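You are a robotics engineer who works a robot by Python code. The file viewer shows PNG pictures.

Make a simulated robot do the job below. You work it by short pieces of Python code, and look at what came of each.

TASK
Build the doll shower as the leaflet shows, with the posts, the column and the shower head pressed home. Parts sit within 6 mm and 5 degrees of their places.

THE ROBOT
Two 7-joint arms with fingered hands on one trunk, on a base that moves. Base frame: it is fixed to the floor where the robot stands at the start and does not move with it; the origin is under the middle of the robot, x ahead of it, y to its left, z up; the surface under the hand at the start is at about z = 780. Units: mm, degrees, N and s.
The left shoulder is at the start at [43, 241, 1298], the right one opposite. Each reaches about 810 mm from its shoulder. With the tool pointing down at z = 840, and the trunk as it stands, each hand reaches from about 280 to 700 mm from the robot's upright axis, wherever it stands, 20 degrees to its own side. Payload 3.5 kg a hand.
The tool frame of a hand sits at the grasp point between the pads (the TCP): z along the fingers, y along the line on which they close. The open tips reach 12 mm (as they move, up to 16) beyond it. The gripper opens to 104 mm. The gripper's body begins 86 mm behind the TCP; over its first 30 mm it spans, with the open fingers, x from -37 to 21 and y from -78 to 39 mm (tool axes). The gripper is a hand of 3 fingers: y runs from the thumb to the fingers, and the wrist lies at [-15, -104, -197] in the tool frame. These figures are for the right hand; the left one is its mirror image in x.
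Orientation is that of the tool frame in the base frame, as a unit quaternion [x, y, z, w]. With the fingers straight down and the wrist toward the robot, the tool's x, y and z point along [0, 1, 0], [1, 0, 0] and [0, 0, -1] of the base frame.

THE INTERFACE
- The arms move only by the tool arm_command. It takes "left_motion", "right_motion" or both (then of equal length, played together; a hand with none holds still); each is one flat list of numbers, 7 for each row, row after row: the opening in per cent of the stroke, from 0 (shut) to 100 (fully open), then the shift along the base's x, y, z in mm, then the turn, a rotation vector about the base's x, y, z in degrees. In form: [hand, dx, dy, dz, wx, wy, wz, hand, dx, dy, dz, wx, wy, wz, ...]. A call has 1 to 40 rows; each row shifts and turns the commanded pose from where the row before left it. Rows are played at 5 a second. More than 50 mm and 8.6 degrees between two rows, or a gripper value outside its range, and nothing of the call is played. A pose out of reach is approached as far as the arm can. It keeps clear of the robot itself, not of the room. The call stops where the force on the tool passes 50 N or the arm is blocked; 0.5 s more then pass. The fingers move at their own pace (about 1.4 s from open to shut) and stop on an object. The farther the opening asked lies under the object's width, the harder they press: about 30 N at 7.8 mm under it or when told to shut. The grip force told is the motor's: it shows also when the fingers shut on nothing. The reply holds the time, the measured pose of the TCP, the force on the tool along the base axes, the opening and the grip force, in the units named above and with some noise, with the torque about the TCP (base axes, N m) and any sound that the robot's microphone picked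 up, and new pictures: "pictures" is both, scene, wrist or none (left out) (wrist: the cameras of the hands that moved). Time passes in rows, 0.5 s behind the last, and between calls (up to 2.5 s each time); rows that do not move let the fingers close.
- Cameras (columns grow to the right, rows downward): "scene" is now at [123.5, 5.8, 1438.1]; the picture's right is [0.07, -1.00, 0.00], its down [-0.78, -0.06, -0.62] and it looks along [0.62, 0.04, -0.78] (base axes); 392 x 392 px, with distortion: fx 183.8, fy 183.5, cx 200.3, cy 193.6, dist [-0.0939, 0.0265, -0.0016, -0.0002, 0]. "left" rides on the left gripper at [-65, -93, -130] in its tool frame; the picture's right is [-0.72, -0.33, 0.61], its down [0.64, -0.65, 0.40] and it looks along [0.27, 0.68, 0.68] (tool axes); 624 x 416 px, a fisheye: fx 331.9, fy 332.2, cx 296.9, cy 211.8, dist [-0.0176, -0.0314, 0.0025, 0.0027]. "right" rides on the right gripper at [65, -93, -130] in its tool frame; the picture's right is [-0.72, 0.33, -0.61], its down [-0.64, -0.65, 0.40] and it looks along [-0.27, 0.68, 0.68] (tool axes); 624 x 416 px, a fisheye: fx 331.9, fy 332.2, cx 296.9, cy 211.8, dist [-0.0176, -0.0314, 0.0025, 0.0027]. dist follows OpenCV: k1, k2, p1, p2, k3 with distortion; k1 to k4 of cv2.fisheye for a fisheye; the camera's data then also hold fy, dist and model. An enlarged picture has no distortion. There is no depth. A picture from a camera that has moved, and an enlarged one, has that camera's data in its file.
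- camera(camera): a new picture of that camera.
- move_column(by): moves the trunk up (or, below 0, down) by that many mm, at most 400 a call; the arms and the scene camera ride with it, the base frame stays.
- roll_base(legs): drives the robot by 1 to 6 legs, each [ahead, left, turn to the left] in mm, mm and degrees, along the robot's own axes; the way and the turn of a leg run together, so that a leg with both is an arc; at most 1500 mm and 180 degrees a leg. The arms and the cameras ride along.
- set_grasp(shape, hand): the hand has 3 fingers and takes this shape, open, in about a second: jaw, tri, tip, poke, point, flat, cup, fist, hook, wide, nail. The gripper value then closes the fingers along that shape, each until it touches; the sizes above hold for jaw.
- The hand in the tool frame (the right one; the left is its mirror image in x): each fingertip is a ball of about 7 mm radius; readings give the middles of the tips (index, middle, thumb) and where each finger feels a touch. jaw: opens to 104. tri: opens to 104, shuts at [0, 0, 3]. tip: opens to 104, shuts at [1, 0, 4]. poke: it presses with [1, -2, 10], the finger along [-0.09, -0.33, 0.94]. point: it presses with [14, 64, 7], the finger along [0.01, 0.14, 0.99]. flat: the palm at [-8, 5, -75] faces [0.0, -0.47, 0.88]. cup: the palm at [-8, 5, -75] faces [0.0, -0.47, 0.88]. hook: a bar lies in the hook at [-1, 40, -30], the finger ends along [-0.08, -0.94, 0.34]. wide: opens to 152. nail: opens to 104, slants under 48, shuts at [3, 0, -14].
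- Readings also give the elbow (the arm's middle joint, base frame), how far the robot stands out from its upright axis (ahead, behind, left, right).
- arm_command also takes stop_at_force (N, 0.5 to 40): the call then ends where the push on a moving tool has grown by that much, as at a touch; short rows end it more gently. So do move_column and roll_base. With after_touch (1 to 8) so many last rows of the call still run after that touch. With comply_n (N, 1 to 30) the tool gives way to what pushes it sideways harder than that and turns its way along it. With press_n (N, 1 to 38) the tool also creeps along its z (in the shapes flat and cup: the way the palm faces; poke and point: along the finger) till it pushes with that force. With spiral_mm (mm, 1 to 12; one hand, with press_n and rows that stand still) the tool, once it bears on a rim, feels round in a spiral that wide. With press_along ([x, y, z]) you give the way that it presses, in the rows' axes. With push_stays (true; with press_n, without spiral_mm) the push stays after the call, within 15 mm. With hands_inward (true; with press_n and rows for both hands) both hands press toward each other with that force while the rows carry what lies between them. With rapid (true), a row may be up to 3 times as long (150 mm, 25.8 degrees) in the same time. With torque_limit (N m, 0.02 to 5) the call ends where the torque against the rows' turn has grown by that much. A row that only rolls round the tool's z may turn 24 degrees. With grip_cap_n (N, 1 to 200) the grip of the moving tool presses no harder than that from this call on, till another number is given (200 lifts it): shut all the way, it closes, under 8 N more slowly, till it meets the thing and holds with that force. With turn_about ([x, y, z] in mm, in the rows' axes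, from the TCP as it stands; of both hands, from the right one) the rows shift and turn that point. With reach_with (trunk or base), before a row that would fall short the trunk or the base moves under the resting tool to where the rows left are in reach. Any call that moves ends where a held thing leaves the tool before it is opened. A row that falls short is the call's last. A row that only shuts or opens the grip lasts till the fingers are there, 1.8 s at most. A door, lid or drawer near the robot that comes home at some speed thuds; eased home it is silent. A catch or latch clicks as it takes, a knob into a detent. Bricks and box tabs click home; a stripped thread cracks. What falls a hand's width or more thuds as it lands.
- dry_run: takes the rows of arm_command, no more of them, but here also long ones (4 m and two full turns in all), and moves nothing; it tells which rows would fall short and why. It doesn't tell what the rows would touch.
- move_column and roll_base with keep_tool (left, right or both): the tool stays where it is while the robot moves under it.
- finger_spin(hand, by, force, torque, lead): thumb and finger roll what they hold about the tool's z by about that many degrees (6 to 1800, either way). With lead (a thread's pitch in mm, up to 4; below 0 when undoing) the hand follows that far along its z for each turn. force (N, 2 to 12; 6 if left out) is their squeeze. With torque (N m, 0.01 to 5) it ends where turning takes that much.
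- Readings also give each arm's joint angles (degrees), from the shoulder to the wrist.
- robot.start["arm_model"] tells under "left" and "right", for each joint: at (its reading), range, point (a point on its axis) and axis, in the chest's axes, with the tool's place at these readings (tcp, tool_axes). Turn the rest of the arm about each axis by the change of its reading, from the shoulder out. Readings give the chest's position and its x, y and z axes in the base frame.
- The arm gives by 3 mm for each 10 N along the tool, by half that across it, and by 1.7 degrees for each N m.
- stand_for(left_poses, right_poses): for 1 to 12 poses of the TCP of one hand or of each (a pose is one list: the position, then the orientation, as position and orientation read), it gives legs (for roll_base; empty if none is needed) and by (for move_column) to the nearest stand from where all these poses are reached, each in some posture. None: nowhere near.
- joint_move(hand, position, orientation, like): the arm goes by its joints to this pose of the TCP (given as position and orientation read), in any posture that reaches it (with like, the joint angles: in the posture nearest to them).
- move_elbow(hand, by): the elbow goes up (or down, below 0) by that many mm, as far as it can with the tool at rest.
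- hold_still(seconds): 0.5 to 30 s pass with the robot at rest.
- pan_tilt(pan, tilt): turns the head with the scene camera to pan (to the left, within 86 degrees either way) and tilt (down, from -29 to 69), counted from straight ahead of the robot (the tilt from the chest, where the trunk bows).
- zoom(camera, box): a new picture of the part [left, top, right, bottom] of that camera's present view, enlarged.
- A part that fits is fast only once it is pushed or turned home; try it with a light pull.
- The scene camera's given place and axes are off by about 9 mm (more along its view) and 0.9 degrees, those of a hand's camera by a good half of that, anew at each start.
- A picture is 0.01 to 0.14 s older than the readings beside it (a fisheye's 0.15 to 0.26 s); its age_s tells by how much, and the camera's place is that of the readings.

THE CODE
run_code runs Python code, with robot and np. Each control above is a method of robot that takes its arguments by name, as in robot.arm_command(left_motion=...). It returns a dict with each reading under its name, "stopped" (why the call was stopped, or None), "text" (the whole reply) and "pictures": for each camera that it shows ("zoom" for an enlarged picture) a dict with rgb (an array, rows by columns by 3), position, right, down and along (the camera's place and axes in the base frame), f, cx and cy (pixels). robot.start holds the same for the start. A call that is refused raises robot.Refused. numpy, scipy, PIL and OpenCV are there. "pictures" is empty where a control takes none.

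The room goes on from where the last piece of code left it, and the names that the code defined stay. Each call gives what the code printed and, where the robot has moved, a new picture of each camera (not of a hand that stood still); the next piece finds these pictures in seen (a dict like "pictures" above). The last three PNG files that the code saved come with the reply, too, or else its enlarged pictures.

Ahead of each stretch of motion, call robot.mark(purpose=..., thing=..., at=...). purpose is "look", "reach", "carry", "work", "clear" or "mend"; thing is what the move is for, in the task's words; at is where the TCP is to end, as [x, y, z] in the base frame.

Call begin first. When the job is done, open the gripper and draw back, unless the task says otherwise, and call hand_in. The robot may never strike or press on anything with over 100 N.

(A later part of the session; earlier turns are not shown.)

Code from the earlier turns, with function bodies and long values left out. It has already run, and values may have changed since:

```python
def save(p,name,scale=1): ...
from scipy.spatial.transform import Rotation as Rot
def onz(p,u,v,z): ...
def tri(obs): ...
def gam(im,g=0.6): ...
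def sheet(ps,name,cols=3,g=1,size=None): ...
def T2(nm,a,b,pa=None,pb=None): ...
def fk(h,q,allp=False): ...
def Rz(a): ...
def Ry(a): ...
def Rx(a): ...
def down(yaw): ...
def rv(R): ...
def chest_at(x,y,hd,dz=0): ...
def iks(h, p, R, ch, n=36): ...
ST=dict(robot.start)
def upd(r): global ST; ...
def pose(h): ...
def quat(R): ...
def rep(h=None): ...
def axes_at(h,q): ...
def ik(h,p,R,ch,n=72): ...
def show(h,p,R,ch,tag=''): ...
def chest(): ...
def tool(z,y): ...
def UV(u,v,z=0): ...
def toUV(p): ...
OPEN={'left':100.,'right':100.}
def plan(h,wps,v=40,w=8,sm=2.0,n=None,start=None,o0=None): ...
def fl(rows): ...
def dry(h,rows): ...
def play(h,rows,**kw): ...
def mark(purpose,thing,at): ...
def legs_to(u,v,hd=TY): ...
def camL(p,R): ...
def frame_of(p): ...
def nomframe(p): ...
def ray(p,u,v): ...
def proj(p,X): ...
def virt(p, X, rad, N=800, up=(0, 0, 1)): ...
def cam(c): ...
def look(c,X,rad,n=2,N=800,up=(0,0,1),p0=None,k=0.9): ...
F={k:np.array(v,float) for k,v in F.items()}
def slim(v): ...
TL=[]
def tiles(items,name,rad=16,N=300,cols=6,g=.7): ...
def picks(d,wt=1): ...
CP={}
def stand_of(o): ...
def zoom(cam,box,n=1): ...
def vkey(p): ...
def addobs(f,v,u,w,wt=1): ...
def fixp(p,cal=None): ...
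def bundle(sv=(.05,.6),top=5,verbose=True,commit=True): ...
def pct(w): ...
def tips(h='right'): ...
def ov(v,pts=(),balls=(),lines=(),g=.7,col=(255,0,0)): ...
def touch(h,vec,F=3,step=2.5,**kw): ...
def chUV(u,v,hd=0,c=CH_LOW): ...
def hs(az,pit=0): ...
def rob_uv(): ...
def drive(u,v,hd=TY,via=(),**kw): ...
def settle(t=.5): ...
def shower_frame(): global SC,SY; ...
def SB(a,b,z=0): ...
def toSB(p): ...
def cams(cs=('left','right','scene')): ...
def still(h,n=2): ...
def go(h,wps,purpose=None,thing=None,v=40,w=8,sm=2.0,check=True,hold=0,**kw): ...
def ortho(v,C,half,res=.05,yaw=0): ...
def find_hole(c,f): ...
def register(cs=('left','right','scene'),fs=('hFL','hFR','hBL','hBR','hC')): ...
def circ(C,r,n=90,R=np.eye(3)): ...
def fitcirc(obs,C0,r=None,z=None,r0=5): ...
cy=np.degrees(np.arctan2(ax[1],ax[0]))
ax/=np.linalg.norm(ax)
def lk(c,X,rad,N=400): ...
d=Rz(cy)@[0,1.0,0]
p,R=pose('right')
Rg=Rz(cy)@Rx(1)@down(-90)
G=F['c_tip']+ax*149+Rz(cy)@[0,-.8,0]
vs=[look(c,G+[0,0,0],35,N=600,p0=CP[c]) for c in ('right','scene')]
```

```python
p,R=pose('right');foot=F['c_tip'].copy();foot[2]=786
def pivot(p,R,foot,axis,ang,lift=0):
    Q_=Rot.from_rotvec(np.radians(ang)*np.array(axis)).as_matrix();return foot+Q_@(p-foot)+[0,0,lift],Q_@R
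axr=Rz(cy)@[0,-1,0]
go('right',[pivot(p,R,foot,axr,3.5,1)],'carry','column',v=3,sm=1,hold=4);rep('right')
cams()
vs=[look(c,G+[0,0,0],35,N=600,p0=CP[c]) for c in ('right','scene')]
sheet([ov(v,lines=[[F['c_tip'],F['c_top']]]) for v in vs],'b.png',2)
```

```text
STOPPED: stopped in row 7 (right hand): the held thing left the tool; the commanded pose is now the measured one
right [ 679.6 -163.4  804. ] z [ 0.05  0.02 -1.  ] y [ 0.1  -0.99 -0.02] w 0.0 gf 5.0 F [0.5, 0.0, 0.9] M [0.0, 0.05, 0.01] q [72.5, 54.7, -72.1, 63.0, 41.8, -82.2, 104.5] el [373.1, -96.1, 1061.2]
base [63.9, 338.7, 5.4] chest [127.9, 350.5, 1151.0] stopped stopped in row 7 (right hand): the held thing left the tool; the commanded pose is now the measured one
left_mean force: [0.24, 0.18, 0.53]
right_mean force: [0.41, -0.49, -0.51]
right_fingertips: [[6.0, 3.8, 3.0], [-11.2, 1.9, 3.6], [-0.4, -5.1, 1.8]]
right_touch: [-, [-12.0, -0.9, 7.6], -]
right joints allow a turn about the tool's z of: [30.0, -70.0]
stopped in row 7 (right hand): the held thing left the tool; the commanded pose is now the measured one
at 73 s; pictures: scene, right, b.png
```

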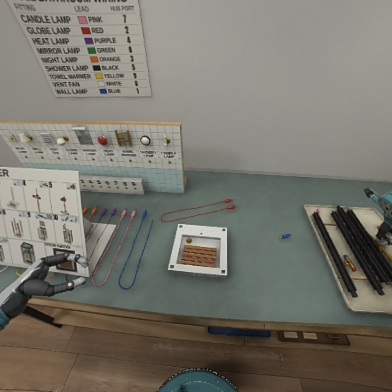

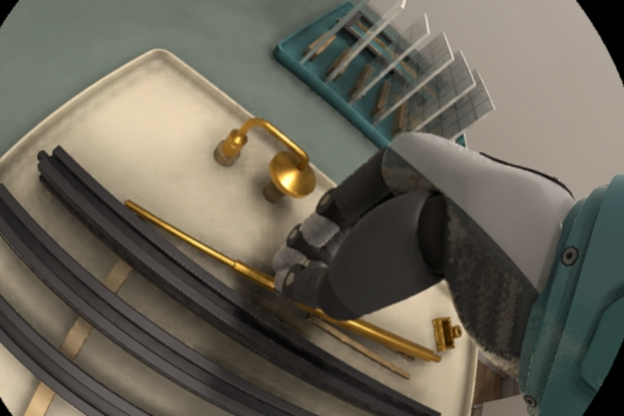

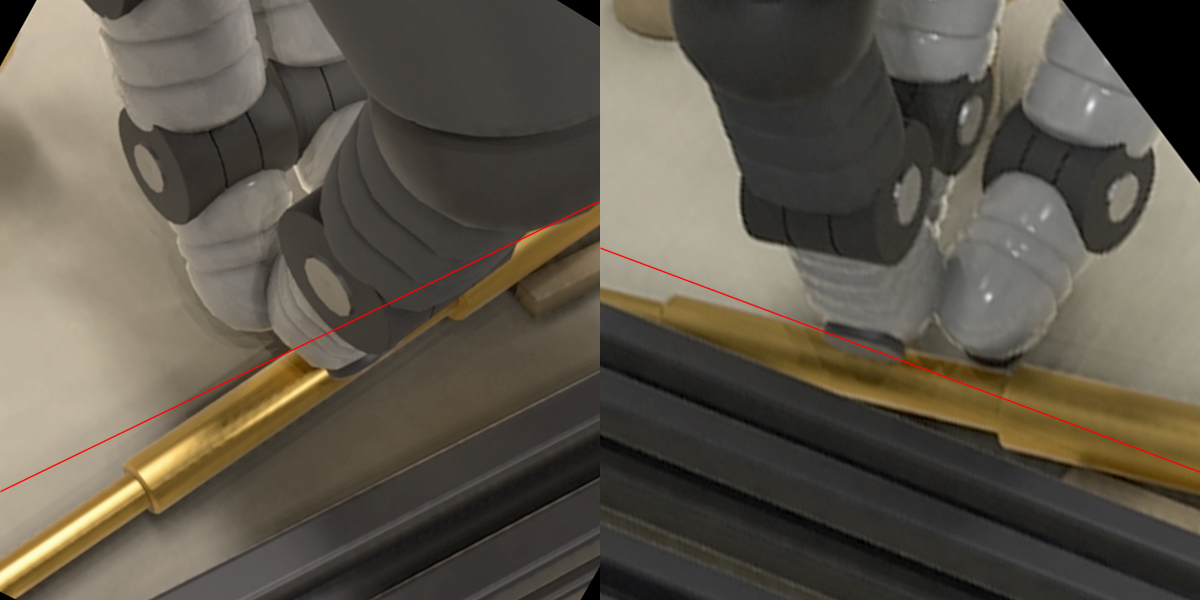

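```python
p,R=pose('right')
go('right',[(p+[0,0,28],Rg,pct(20))],'mend','column',v=15,sm=1,hold=3);rep('right')
cams()
vs=[look('right',UV(630,-233,790),130,N=1200,p0=CP['right'],up=UV(0,-1,0))]
save(ov(vs[0],lines=[[F['c_tip'],F['c_top']]]),'a.png')
tiles([(f,'right') for f in ['c_tip','c_sh','c_s1','c_s2','c_top','p4tR','t4b']]+[(F['c_tip']+ax*22,'right')],'b.png',rad=22,N=400,cols=4)
```

```text
right [ 680.1 -162.1  832. ] z [ 0.    0.02 -1.  ] y [ 0.1  -0.99 -0.02] w 19.6 gf 0.1 F [-0.1, 0.1, 0.0] M [0.0, 0.01, 0.04] q [75.9, 54.0, -71.4, 62.1, 42.5, -87.6, 99.8] el [382.6, -93.6, 1072.4]
base [63.9, 338.7, 5.4] chest [128.1, 350.5, 1151.0] stopped None
left_mean force: [-0.01, -0.15, -0.07]
right_mean force: [-0.15, -0.21, -0.05]
right_fingertips: [[6.7, 16.3, 3.7], [-11.0, 16.8, 3.9], [0.3, -17.4, 2.1]]
right joints allow a turn about the tool's z of: [30.0, -120.0]
at 74 s; pictures: scene, right, a.png, b.png
```

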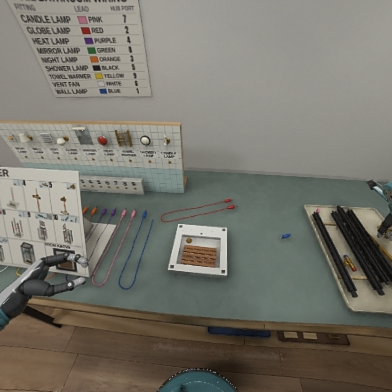

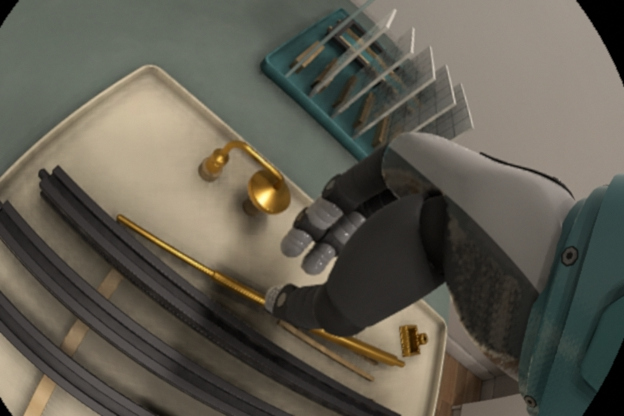

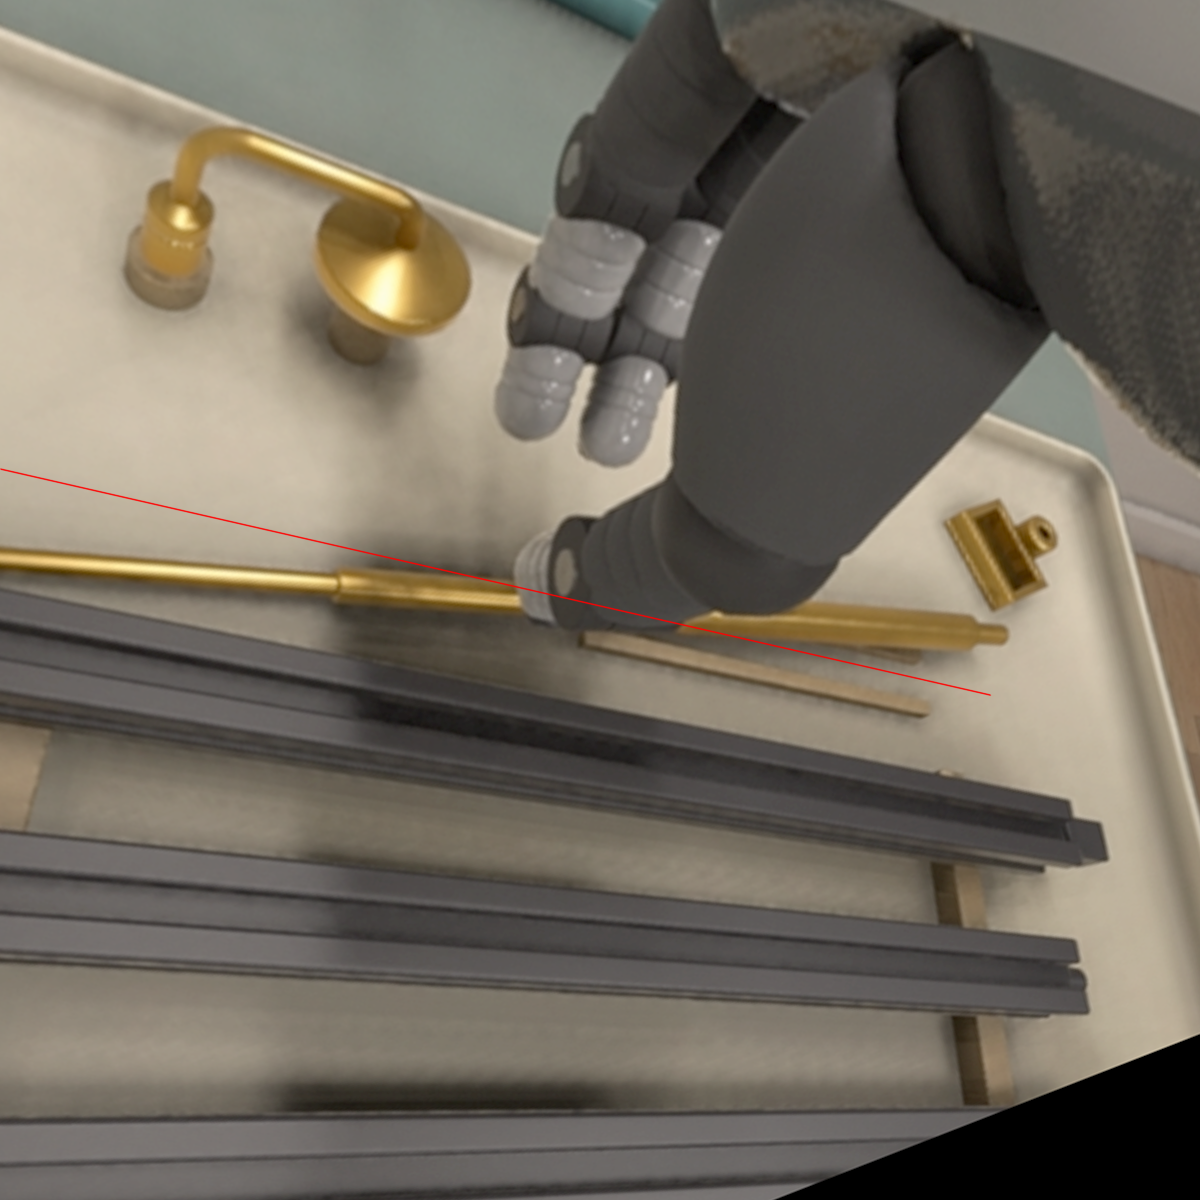

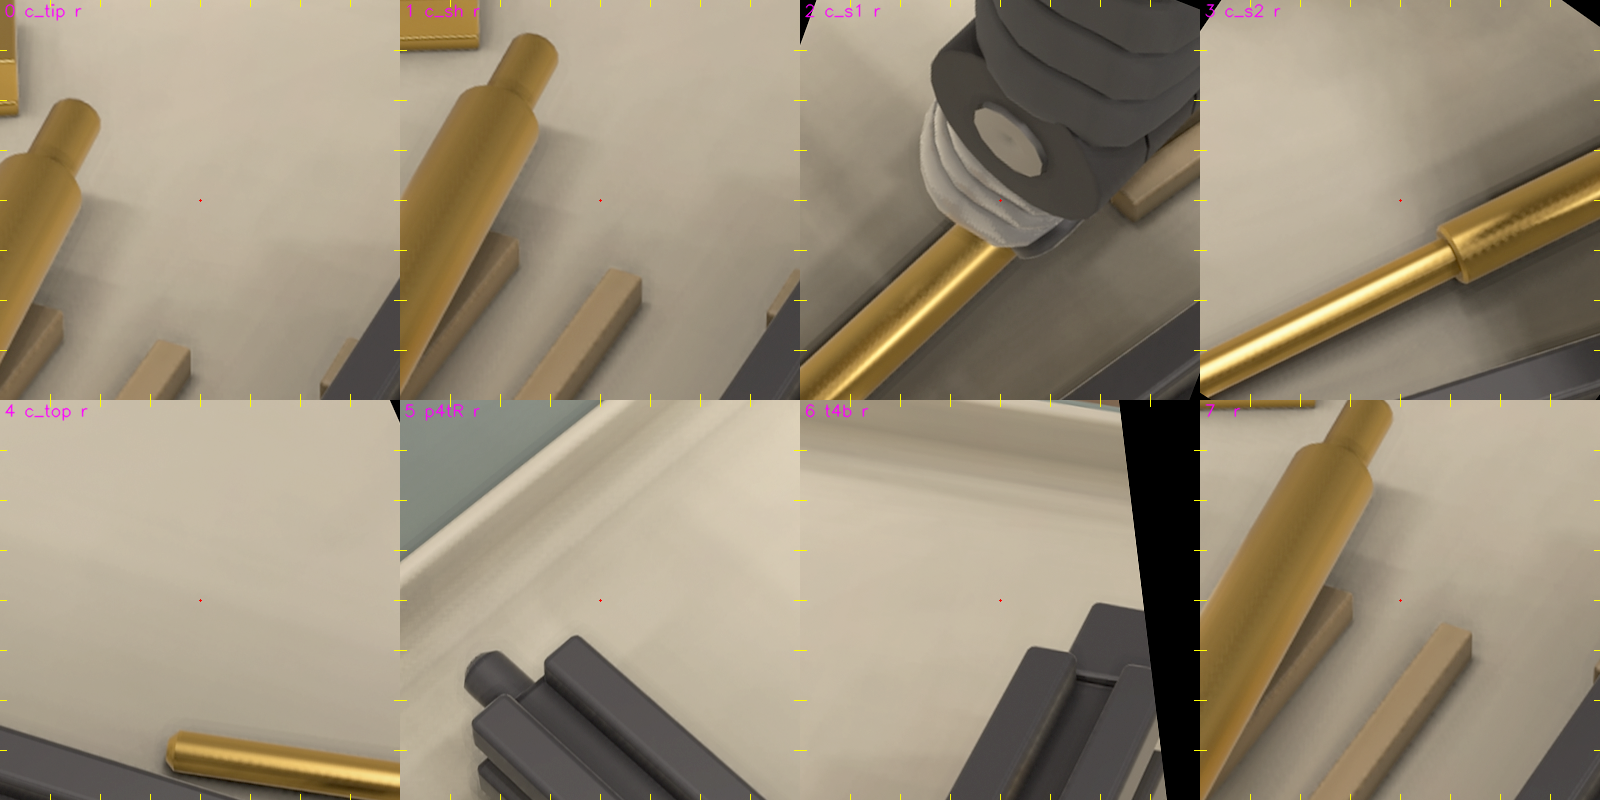

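```python
mark('look','column',pose('right')[0])
upd(robot.pan_tilt(pan=-30,tilt=40));cams()
pts=[UV(512,-252,793),UV(525,-250,792),UV(640,-232,788),UV(686,-226,787),UV(752,-216,785),UV(533,-224,786)]
tiles([(X,c) for c in ('right','scene') for X in pts],'b.png',rad=16)
save(ov(look('scene',UV(630,-233,790),140,N=1000,p0=CP['scene'])),'a.png')
```

```text
at 76 s; pictures: scene, b.png, a.png
```

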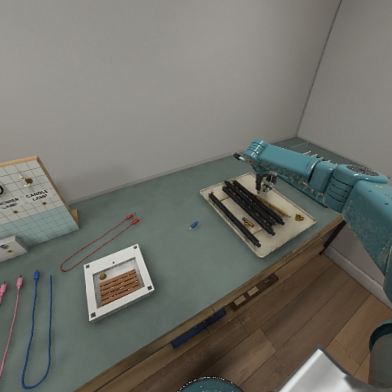

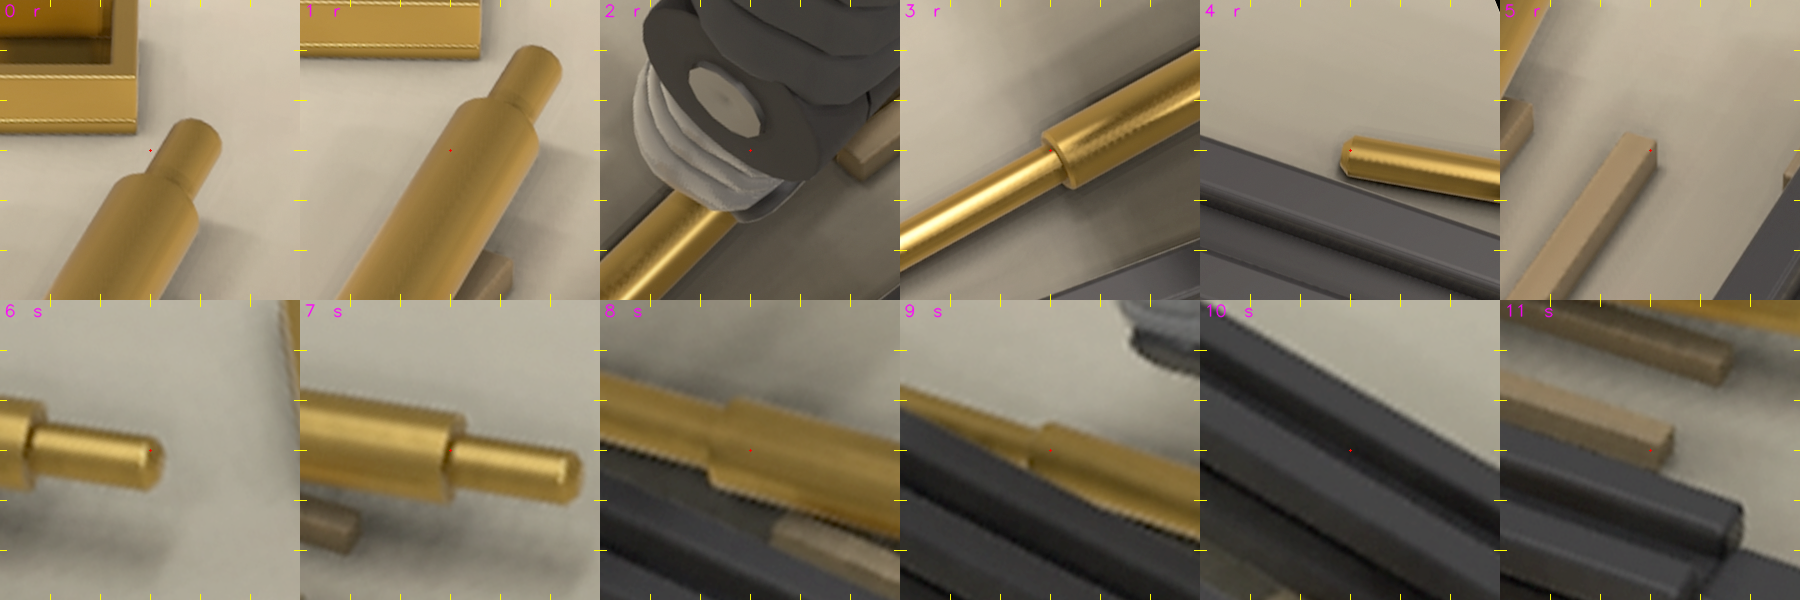

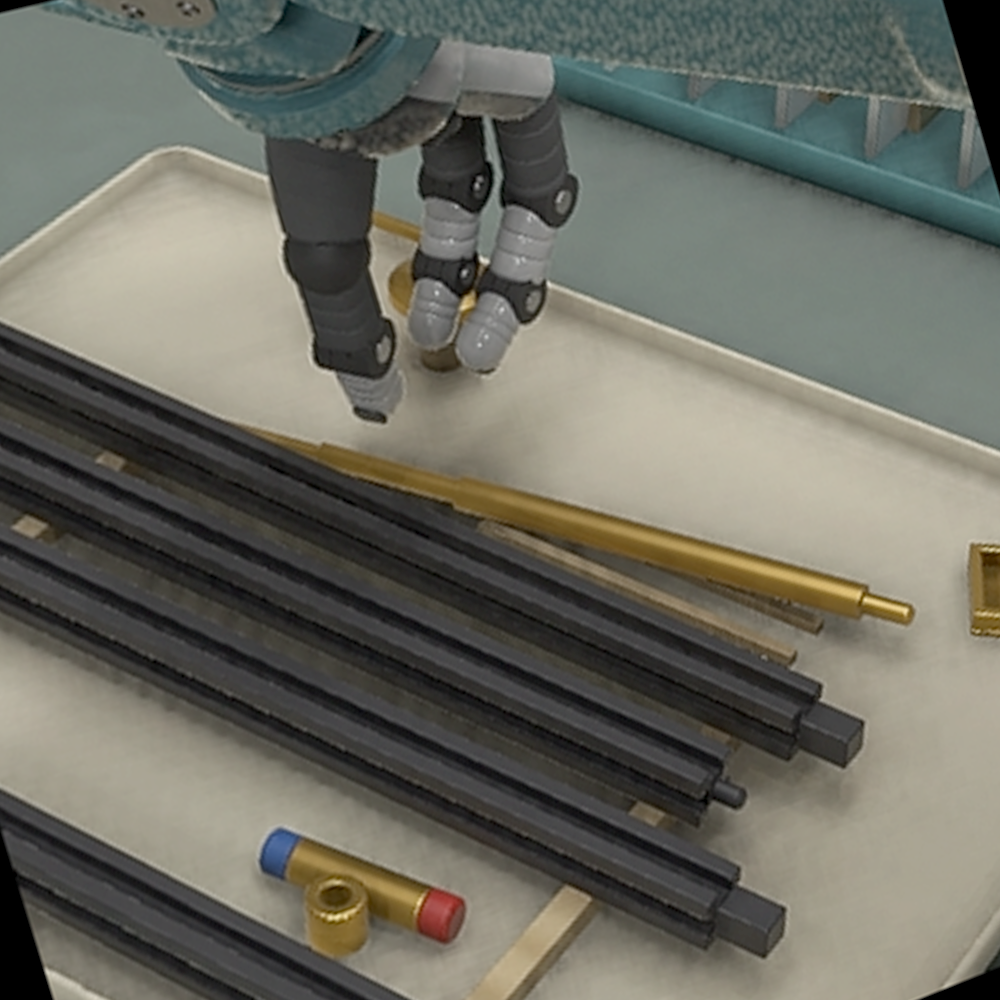

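```python
def TT(*pk):
    N,cols=tiles.g;o=[]
    for x,y in pk: o.append((TL[int(y//N)*cols+int(x//N)][1],x%N,y%N))
    X,e=tri(o);return X,np.round(e,2)
def T1(x,y,z):
    N,cols=tiles.g;return onz(TL[int(y//N)*cols+int(x//N)][1],x%N,y%N,z)
Q={}
for nm,a,b in [('tip',(199,136),(157,466)),('sh',(502,124),(455,458)),('s2',(1059,158),(1038,450)),('stripL_end_in',(1629,133),(1673,426)),('stripL_end_out',(1656,141),(1662,444)),('stripR_end_in',(1532,107),(1723,361)),('stripL_far',(850,157),(774,536))]:
    Q[nm],e=TT(a,b);print(nm,toUV(Q[nm]),e)
print('top',toUV(T1(1346,158,785.2)))
print(np.linalg.norm(Q['sh']-Q['s2']))
for a in [(1200,137),(1500,236)]: print('post4 edge',toUV(T1(*a,806.8)))
```

```text
tip [ 509.37 -247.57  794.85] [0.22 0.22]
sh [ 522.26 -245.21  795.46] [0.08 0.08]
s2 [ 685.82 -223.89  788.39] [0.08 0.08]
stripL_end_in [ 531.96 -227.13  786.82] [0.38 0.38]
stripL_end_out [ 531.81 -224.06  786.72] [0.44 0.44]
stripR_end_in [ 531.81 -238.96  786.49] [0.61 0.61]
stripL_far [ 631.57 -224.96  785.29] [0.53 0.53]
top [ 751.99 -214.85  785.2 ]
165.0977240000042
post4 edge [ 762.36 -203.04  806.8 ]
post4 edge [ 571.67 -221.3   806.8 ]
at 76 s; pictures: none, as the robot has not moved
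```

```python
top=T1(1346,158,785.2)
L=np.array([Q['sh'],Q['s2'],top]);s_=np.array([13.4,178.5,245.3])
co=np.polyfit(s_,L,1);cax=co[0]/np.linalg.norm(co[0]);ctip=co[1];print(toUV(ctip),toUV(cax))
yv=np.cross([0,0,-1],cax);yv/=np.linalg.norm(yv);Rg=np.c_[cax,yv,np.cross(cax,yv)]
G=ctip+cax*86-Rg[:,2]*4.6;print(toUV(G))
go('right',[(G-Rg[:,2]*24,Rg,pct(17)),(G-Rg[:,2]*14,Rg,pct(17),8)],'mend','column',v=25,sm=1,grip_cap_n=20)
touch('right',Rg[:,2]*15,F=2.5,step=2);rep('right');print(Rg.T@(pose('right')[0]-G))
cams()
vs=[look(c,G+[0,0,0],35,N=600,p0=CP[c]) for c in ('right','scene')]
sheet([ov(v,lines=[[ctip,ctip+cax*245]]) for v in vs],'b.png',2)
```

```text
[ 508.98 -247.02  796.09] [ 0.99  0.13 -0.04]
[ 594.36 -235.76  796.91]
right [ 615.6 -172.1  797.3] z [-0.05 -0.01 -1.  ] y [ 0.24 -0.97  0.  ] w 17.2 gf 0.1 F [0.0, 0.2, 1.8] M [0.05, 0.0, 0.03] q [66.1, 66.2, -72.1, 81.1, 42.1, -83.7, 102.6] el [322.9, -138.7, 1071.8]
base [63.9, 338.7, 5.4] chest [127.9, 350.6, 1151.0] stopped None
right_fingertips: [[5.2, 15.7, 3.1], [-11.0, 16.1, 4.6], [0.0, -16.9, 3.8]]
right_touch: [-, -, [-0.1, -13.4, 9.0]]
right joints allow a turn about the tool's z of: [60.0, -70.0]
[-0.11 -0.27 -0.39]
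at 79 s; pictures: scene, right, b.png
```

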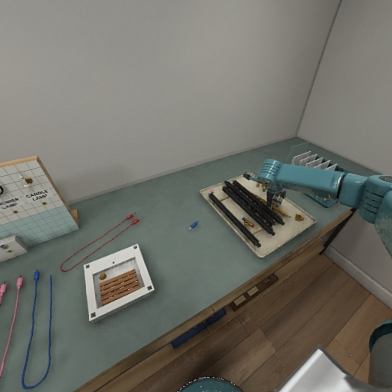

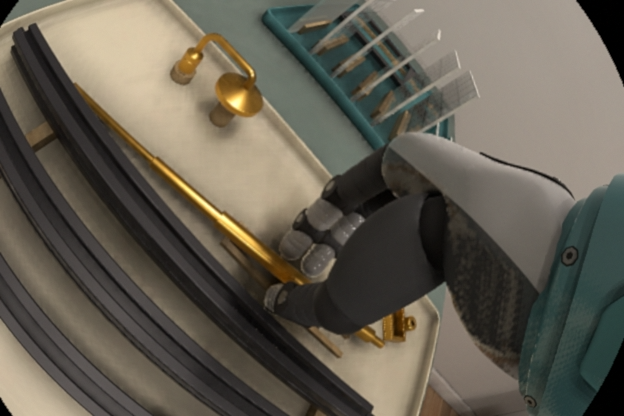

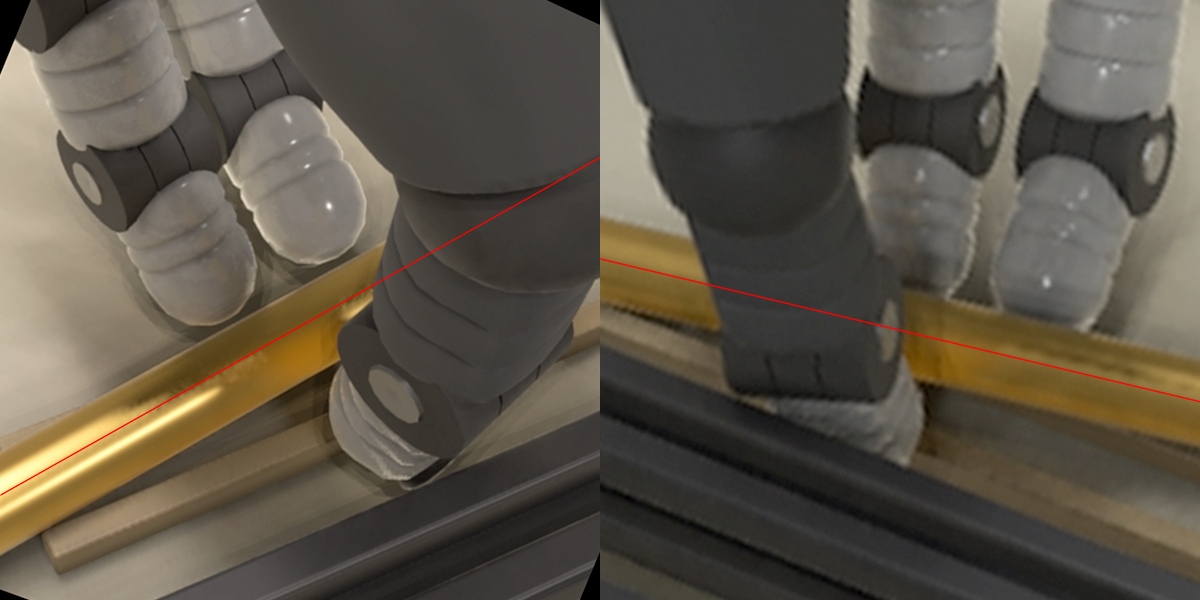

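```python
p,R=pose('right');p1,R1=pivot(p,R,p+R@[0,15,4],cax,3.2,.1)
mark('mend','column',p1)
play('right',[[pct(17),*(p1-p),*rv(R1@R.T)],[pct(13),0,0,0,0,0,0],[0,0,0,0,0,0,0],[0,0,0,0,0,0,0],[0,0,0,0,0,0,0]],grip_cap_n=20);rep('right')
cams()
vs=[look(c,G+[0,0,0],35,N=600,p0=CP[c]) for c in ('right','scene')]
sheet([ov(v,lines=[[ctip,ctip+cax*245]]) for v in vs],'b.png',2)
```

```text
right [ 615.8 -173.   799.4] z [-0.06  0.05 -1.  ] y [ 0.24 -0.97 -0.06] w 10.2 gf 15.1 F [1.3, 0.9, 2.6] M [0.05, 0.03, -0.02] q [66.3, 66.7, -70.9, 79.5, 45.6, -82.4, 99.8] el [325.1, -140.3, 1074.2]
base [63.9, 338.7, 5.4] chest [127.8, 350.8, 1151.0] stopped None
left_mean force: [-0.1, 0.0, 0.01]
right_mean force: [-0.23, 1.51, 1.0]
right_fingertips: [[5.7, 9.6, 2.2], [-10.9, 10.6, 2.9], [0.4, -8.9, 2.1]]
right_touch: [[6.4, 6.2, 3.0], [-11.9, 5.0, 3.8], [-0.2, -6.6, 4.5]]
right joints allow a turn about the tool's z of: [50.0, -70.0]
at 81 s; pictures: scene, right, b.png
```

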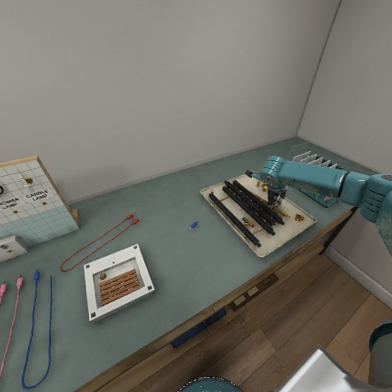

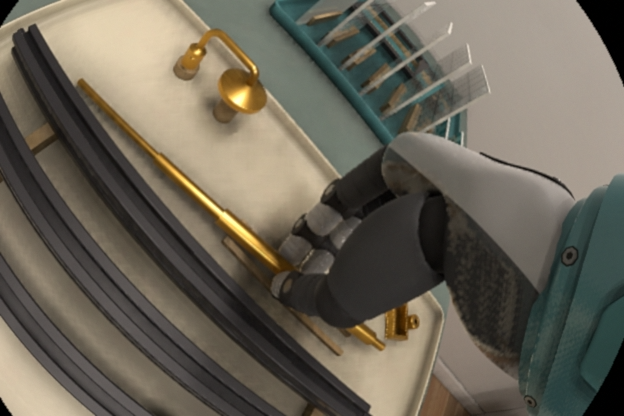

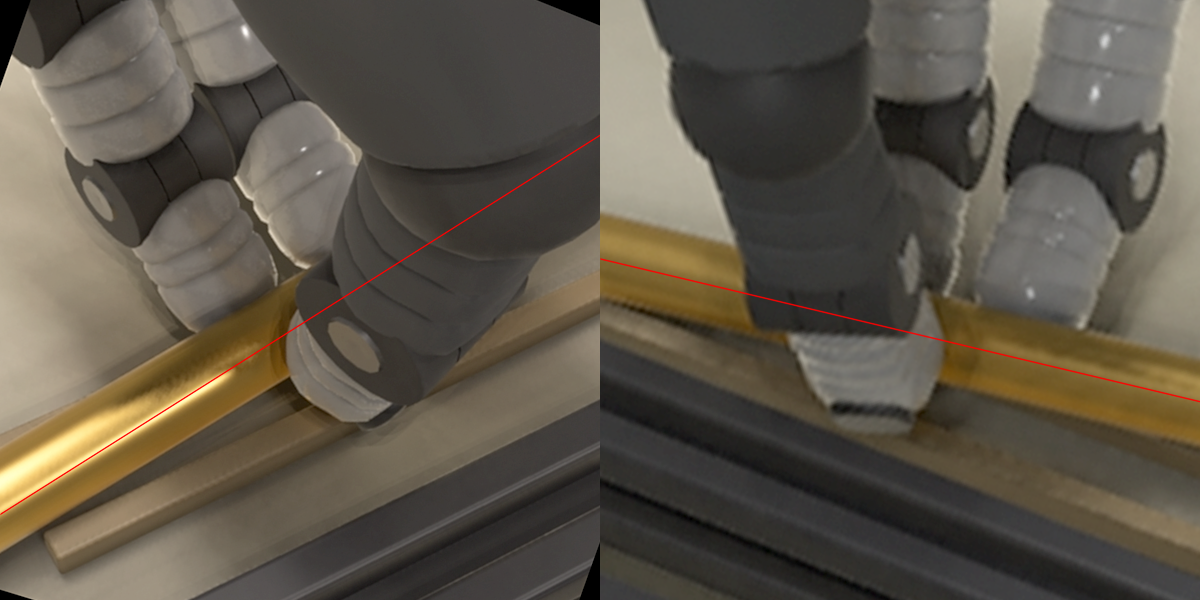

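```python
p,R=pose('right')
go('right',[(p+[0,0,12],R,0,5),(p+[0,0,60],R,0,15)],'carry','column',hold=4);rep('right')
cams();p,R=pose('right')
tiles([(p+R@[s,0,5],c) for c in ('right','scene') for s in (-86,-73,46,92,158)],'b.png',rad=14,cols=5)
```

```text
STOPPED: stopped in row 11 (right hand): the held thing left the tool; the commanded pose is now the measured one
right [ 616.3 -173.4  856.6] z [-0.06  0.05 -1.  ] y [ 0.24 -0.97 -0.06] w 0.0 gf 11.6 F [0.0, 0.2, -0.1] M [-0.01, 0.02, 0.01] q [72.8, 70.0, -70.1, 84.5, 48.1, -89.5, 96.7] el [319.3, -149.9, 1096.1]
base [63.9, 338.7, 5.4] chest [128.0, 350.5, 1151.0] stopped stopped in row 11 (right hand): the held thing left the tool; the commanded pose is now the measured one
left_mean force: [-0.37, -0.23, -0.06]
right_mean force: [-0.31, 0.08, 0.21]
right_fingertips: [[6.0, 6.6, 3.8], [-11.4, 4.9, 4.7], [-0.2, -6.1, 2.7]]
right joints allow a turn about the tool's z of: [60.0, -130.0]
stopped in row 11 (right hand): the held thing left the tool; the commanded pose is now the measured one
at 84 s; pictures: scene, right, b.png
```

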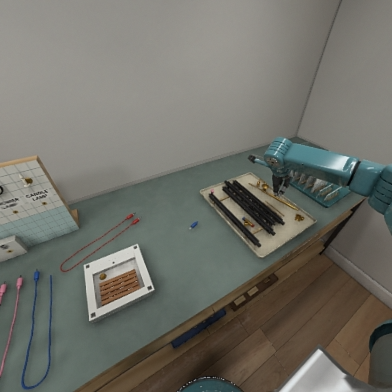

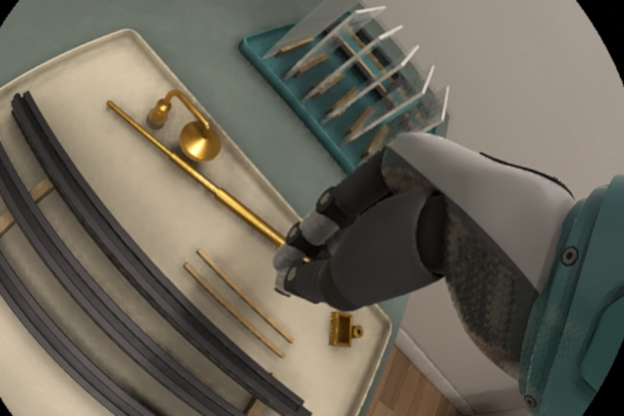

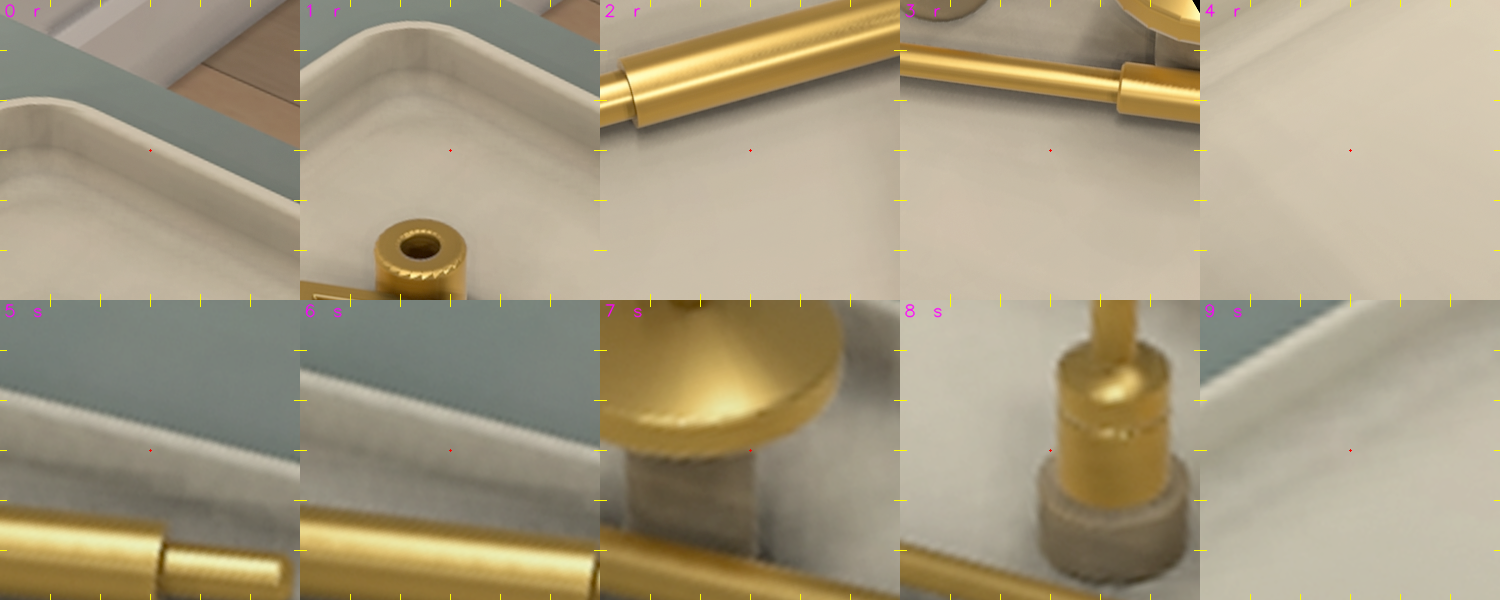

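```python
print([l for l in ST['text'].split('\n') if 'sound' in l or 'thud' in l])
settle(1);cams()
vs=[look('right',UV(620,-280,790),150,N=1000,p0=CP['right'],up=UV(0,-1,0)),look('scene',UV(620,-280,790),160,N=1000,p0=CP['scene'])]
sheet([ov(v,pts=[F['dishh'],Q['stripL_end_in']]) for v in vs],'a.png',2)
```

```text
[]
at 85 s; pictures: scene, a.png
```

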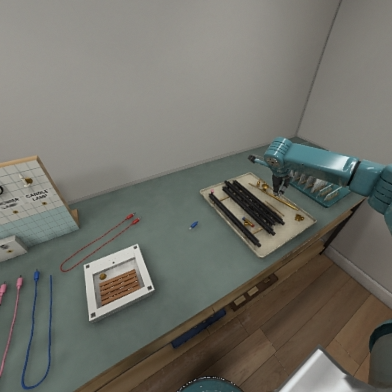

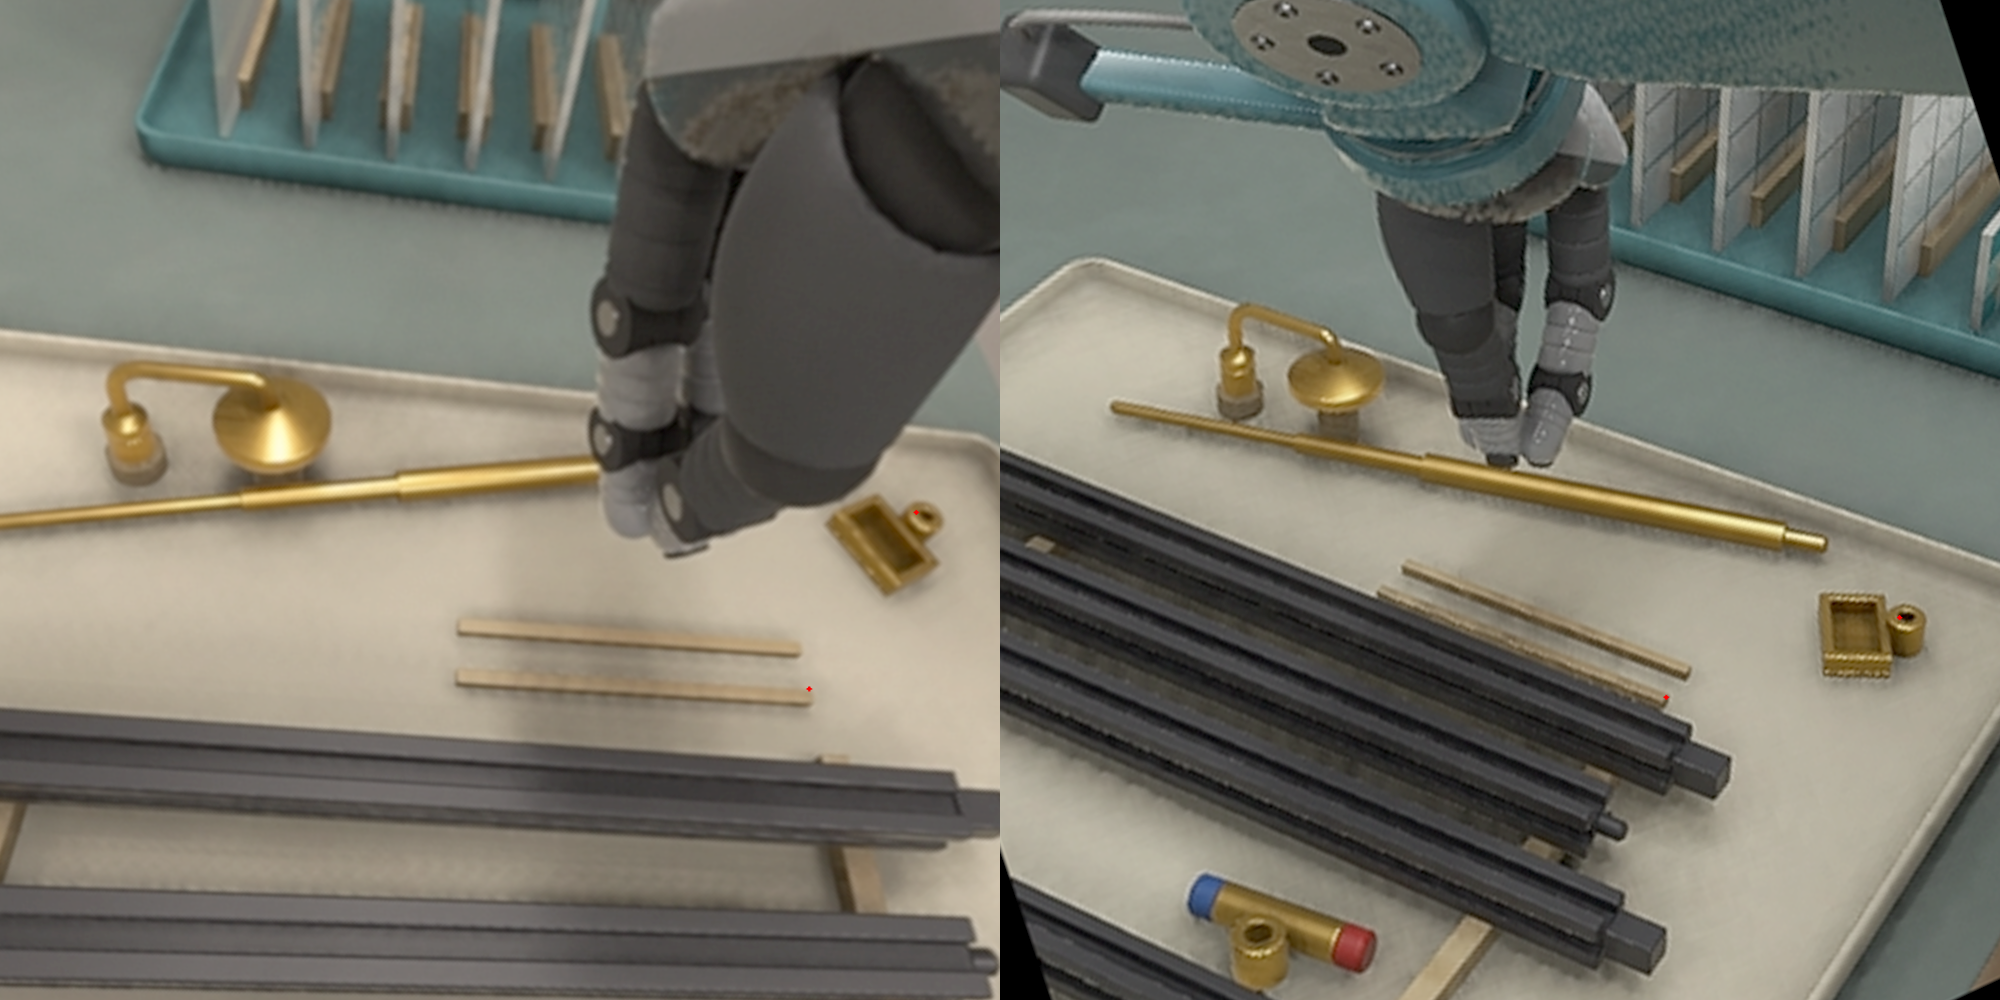

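```python
vr,vs_=vs
pts=[onz(vs_,823,545,788),onz(vs_,783,537,788),onz(vs_,424,469,788),onz(vs_,297,444,788),onz(vs_,112,407,788)]
for X in pts: print(toUV(X))
print('rim',toUV(onz(vs_,700,470,792)),toUV(onz(vs_,900,535,792)))
tiles([(X,c) for c in ('right','scene') for X in pts+[F['dishh']]],'b.png',rad=12)
mark('mend','column',pose('right')[0])
upd(robot.set_grasp(shape='nail',hand='right'));OPEN['right']=100;rep('right')
```

```text
[ 521.99 -313.96  788.  ]
[ 534.55 -311.2   788.  ]
[ 650.78 -283.64  788.  ]
[ 694.13 -273.87  788.  ]
[ 759.48 -259.44  788.  ]
rim [ 570.83 -324.25  792.  ] [ 501.51 -326.12  792.  ]
right [ 616.3 -173.4  856.6] z [-0.06  0.05 -1.  ] y [ 0.24 -0.97 -0.06] w 94.6 gf 0.1 F [-0.2, -0.5, -0.2] M [0.02, 0.03, 0.03] q [72.8, 70.0, -70.1, 84.5, 48.1, -89.5, 96.7] el [319.3, -149.9, 1096.1]
base [63.9, 338.7, 5.4] chest [128.0, 350.5, 1151.0] stopped None
right_fingertips: [[1.1, 57.3, 2.8], [-9.8, -5.2, -43.3], [-0.7, -53.4, 2.9]]
at 86 s; pictures: scene, right, b.png
```

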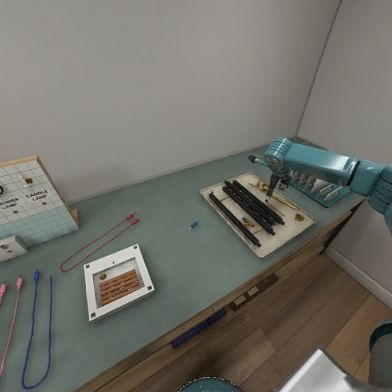

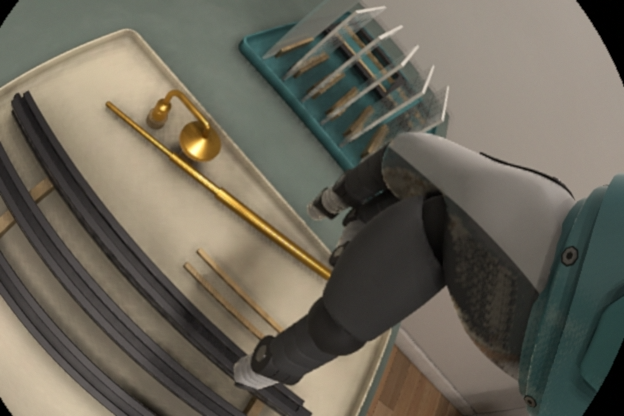

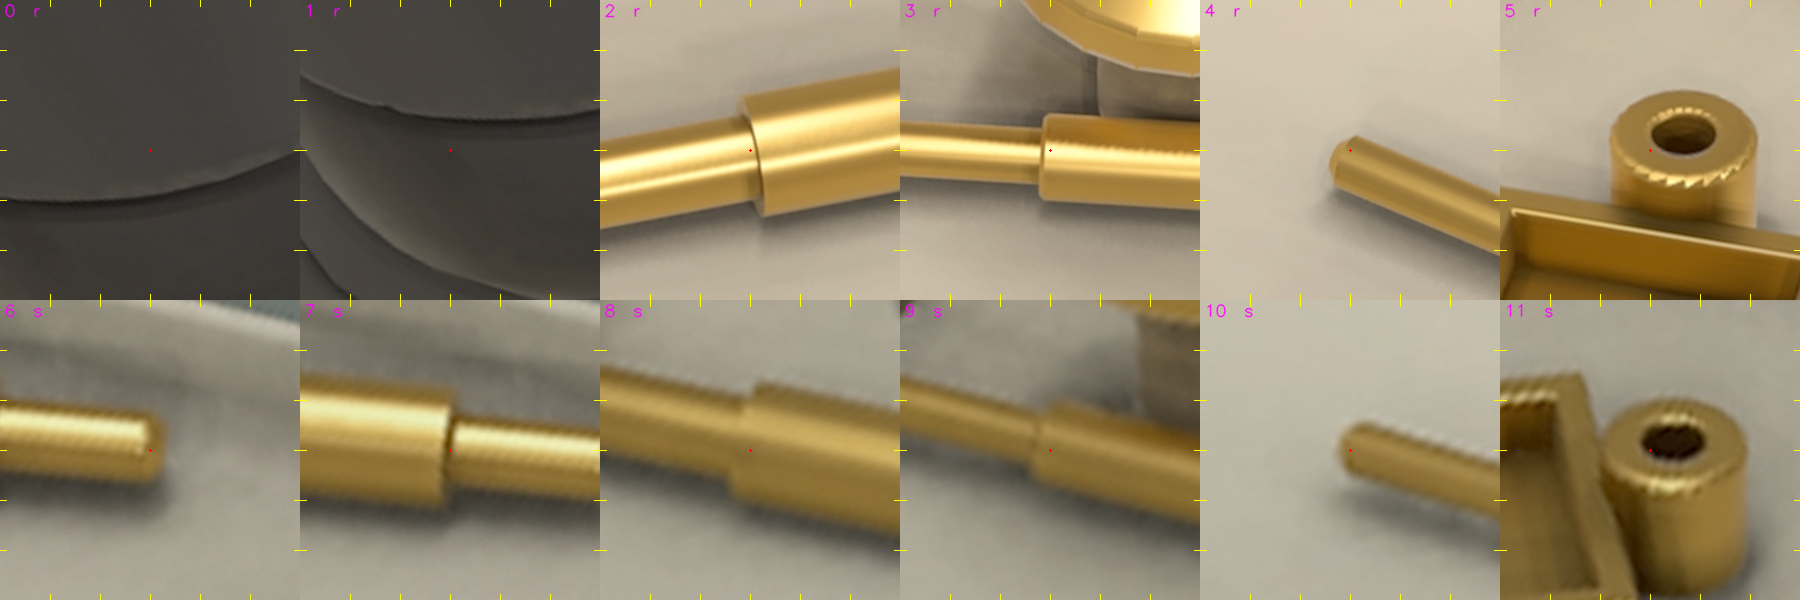

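```python
L=np.array([T1(447,449+0,787.8),T1(753,156,787.8),T1(1042,157,787.8),T1(1339,158,787.8)]);print([toUV(x) for x in L])
co=np.polyfit([13.4,132.7,178.5,244.5],L,1);cax=co[0]/np.linalg.norm(co[0]);ctip=co[1];print(toUV(ctip),toUV(cax),np.linalg.norm(co[0]))
cy=np.degrees(np.arctan2(cax[1],cax[0]));Rg=down(cy-90)
G=ctip+cax*(98-2)
go('right',[([G[0],G[1],825],Rg,pct(20))],'mend','column',v=20,hold=4);rep('right')
cams();p,R=pose('right')
vs=[look(c,p+[0,0,0],55,N=600,p0=CP[c]) for c in ('right','scene','left')]
sheet([ov(v,lines=[[ctip,ctip+cax*245]],balls=[(t,7) for t in tips()]) for v in vs],'b.png',3)
```

```text
[array([ 534.86, -311.41,  787.8 ]), array([ 650.51, -283.14,  787.8 ]), array([ 694.52, -273.12,  787.8 ]), array([ 759.65, -258.36,  787.8 ])]
[ 521.64 -314.2   787.8 ] [0.97 0.23 0.  ] 0.9984358624530386
right [ 640.8 -224.5  826. ] z [-0. -0. -1.] y [ 0.33 -0.94  0.  ] w 20.1 gf 0.1 F [0.4, -0.3, 0.2] M [0.01, -0.02, -0.01] q [69.2, 68.3, -70.6, 72.1, 44.1, -73.8, 89.0] el [320.1, -144.3, 1085.0]
base [63.9, 338.7, 5.4] chest [128.0, 350.5, 1151.0] stopped None
left_mean force: [-0.08, -0.12, -0.42]
right_mean force: [0.04, -0.19, -0.43]
right_fingertips: [[3.0, 15.7, -14.2], [-9.7, -3.9, -47.9], [1.6, -18.0, -14.5]]
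right joints allow a turn about the tool's z of: [50.0, -60.0]
at 91 s; pictures: scene, right, b.png
```

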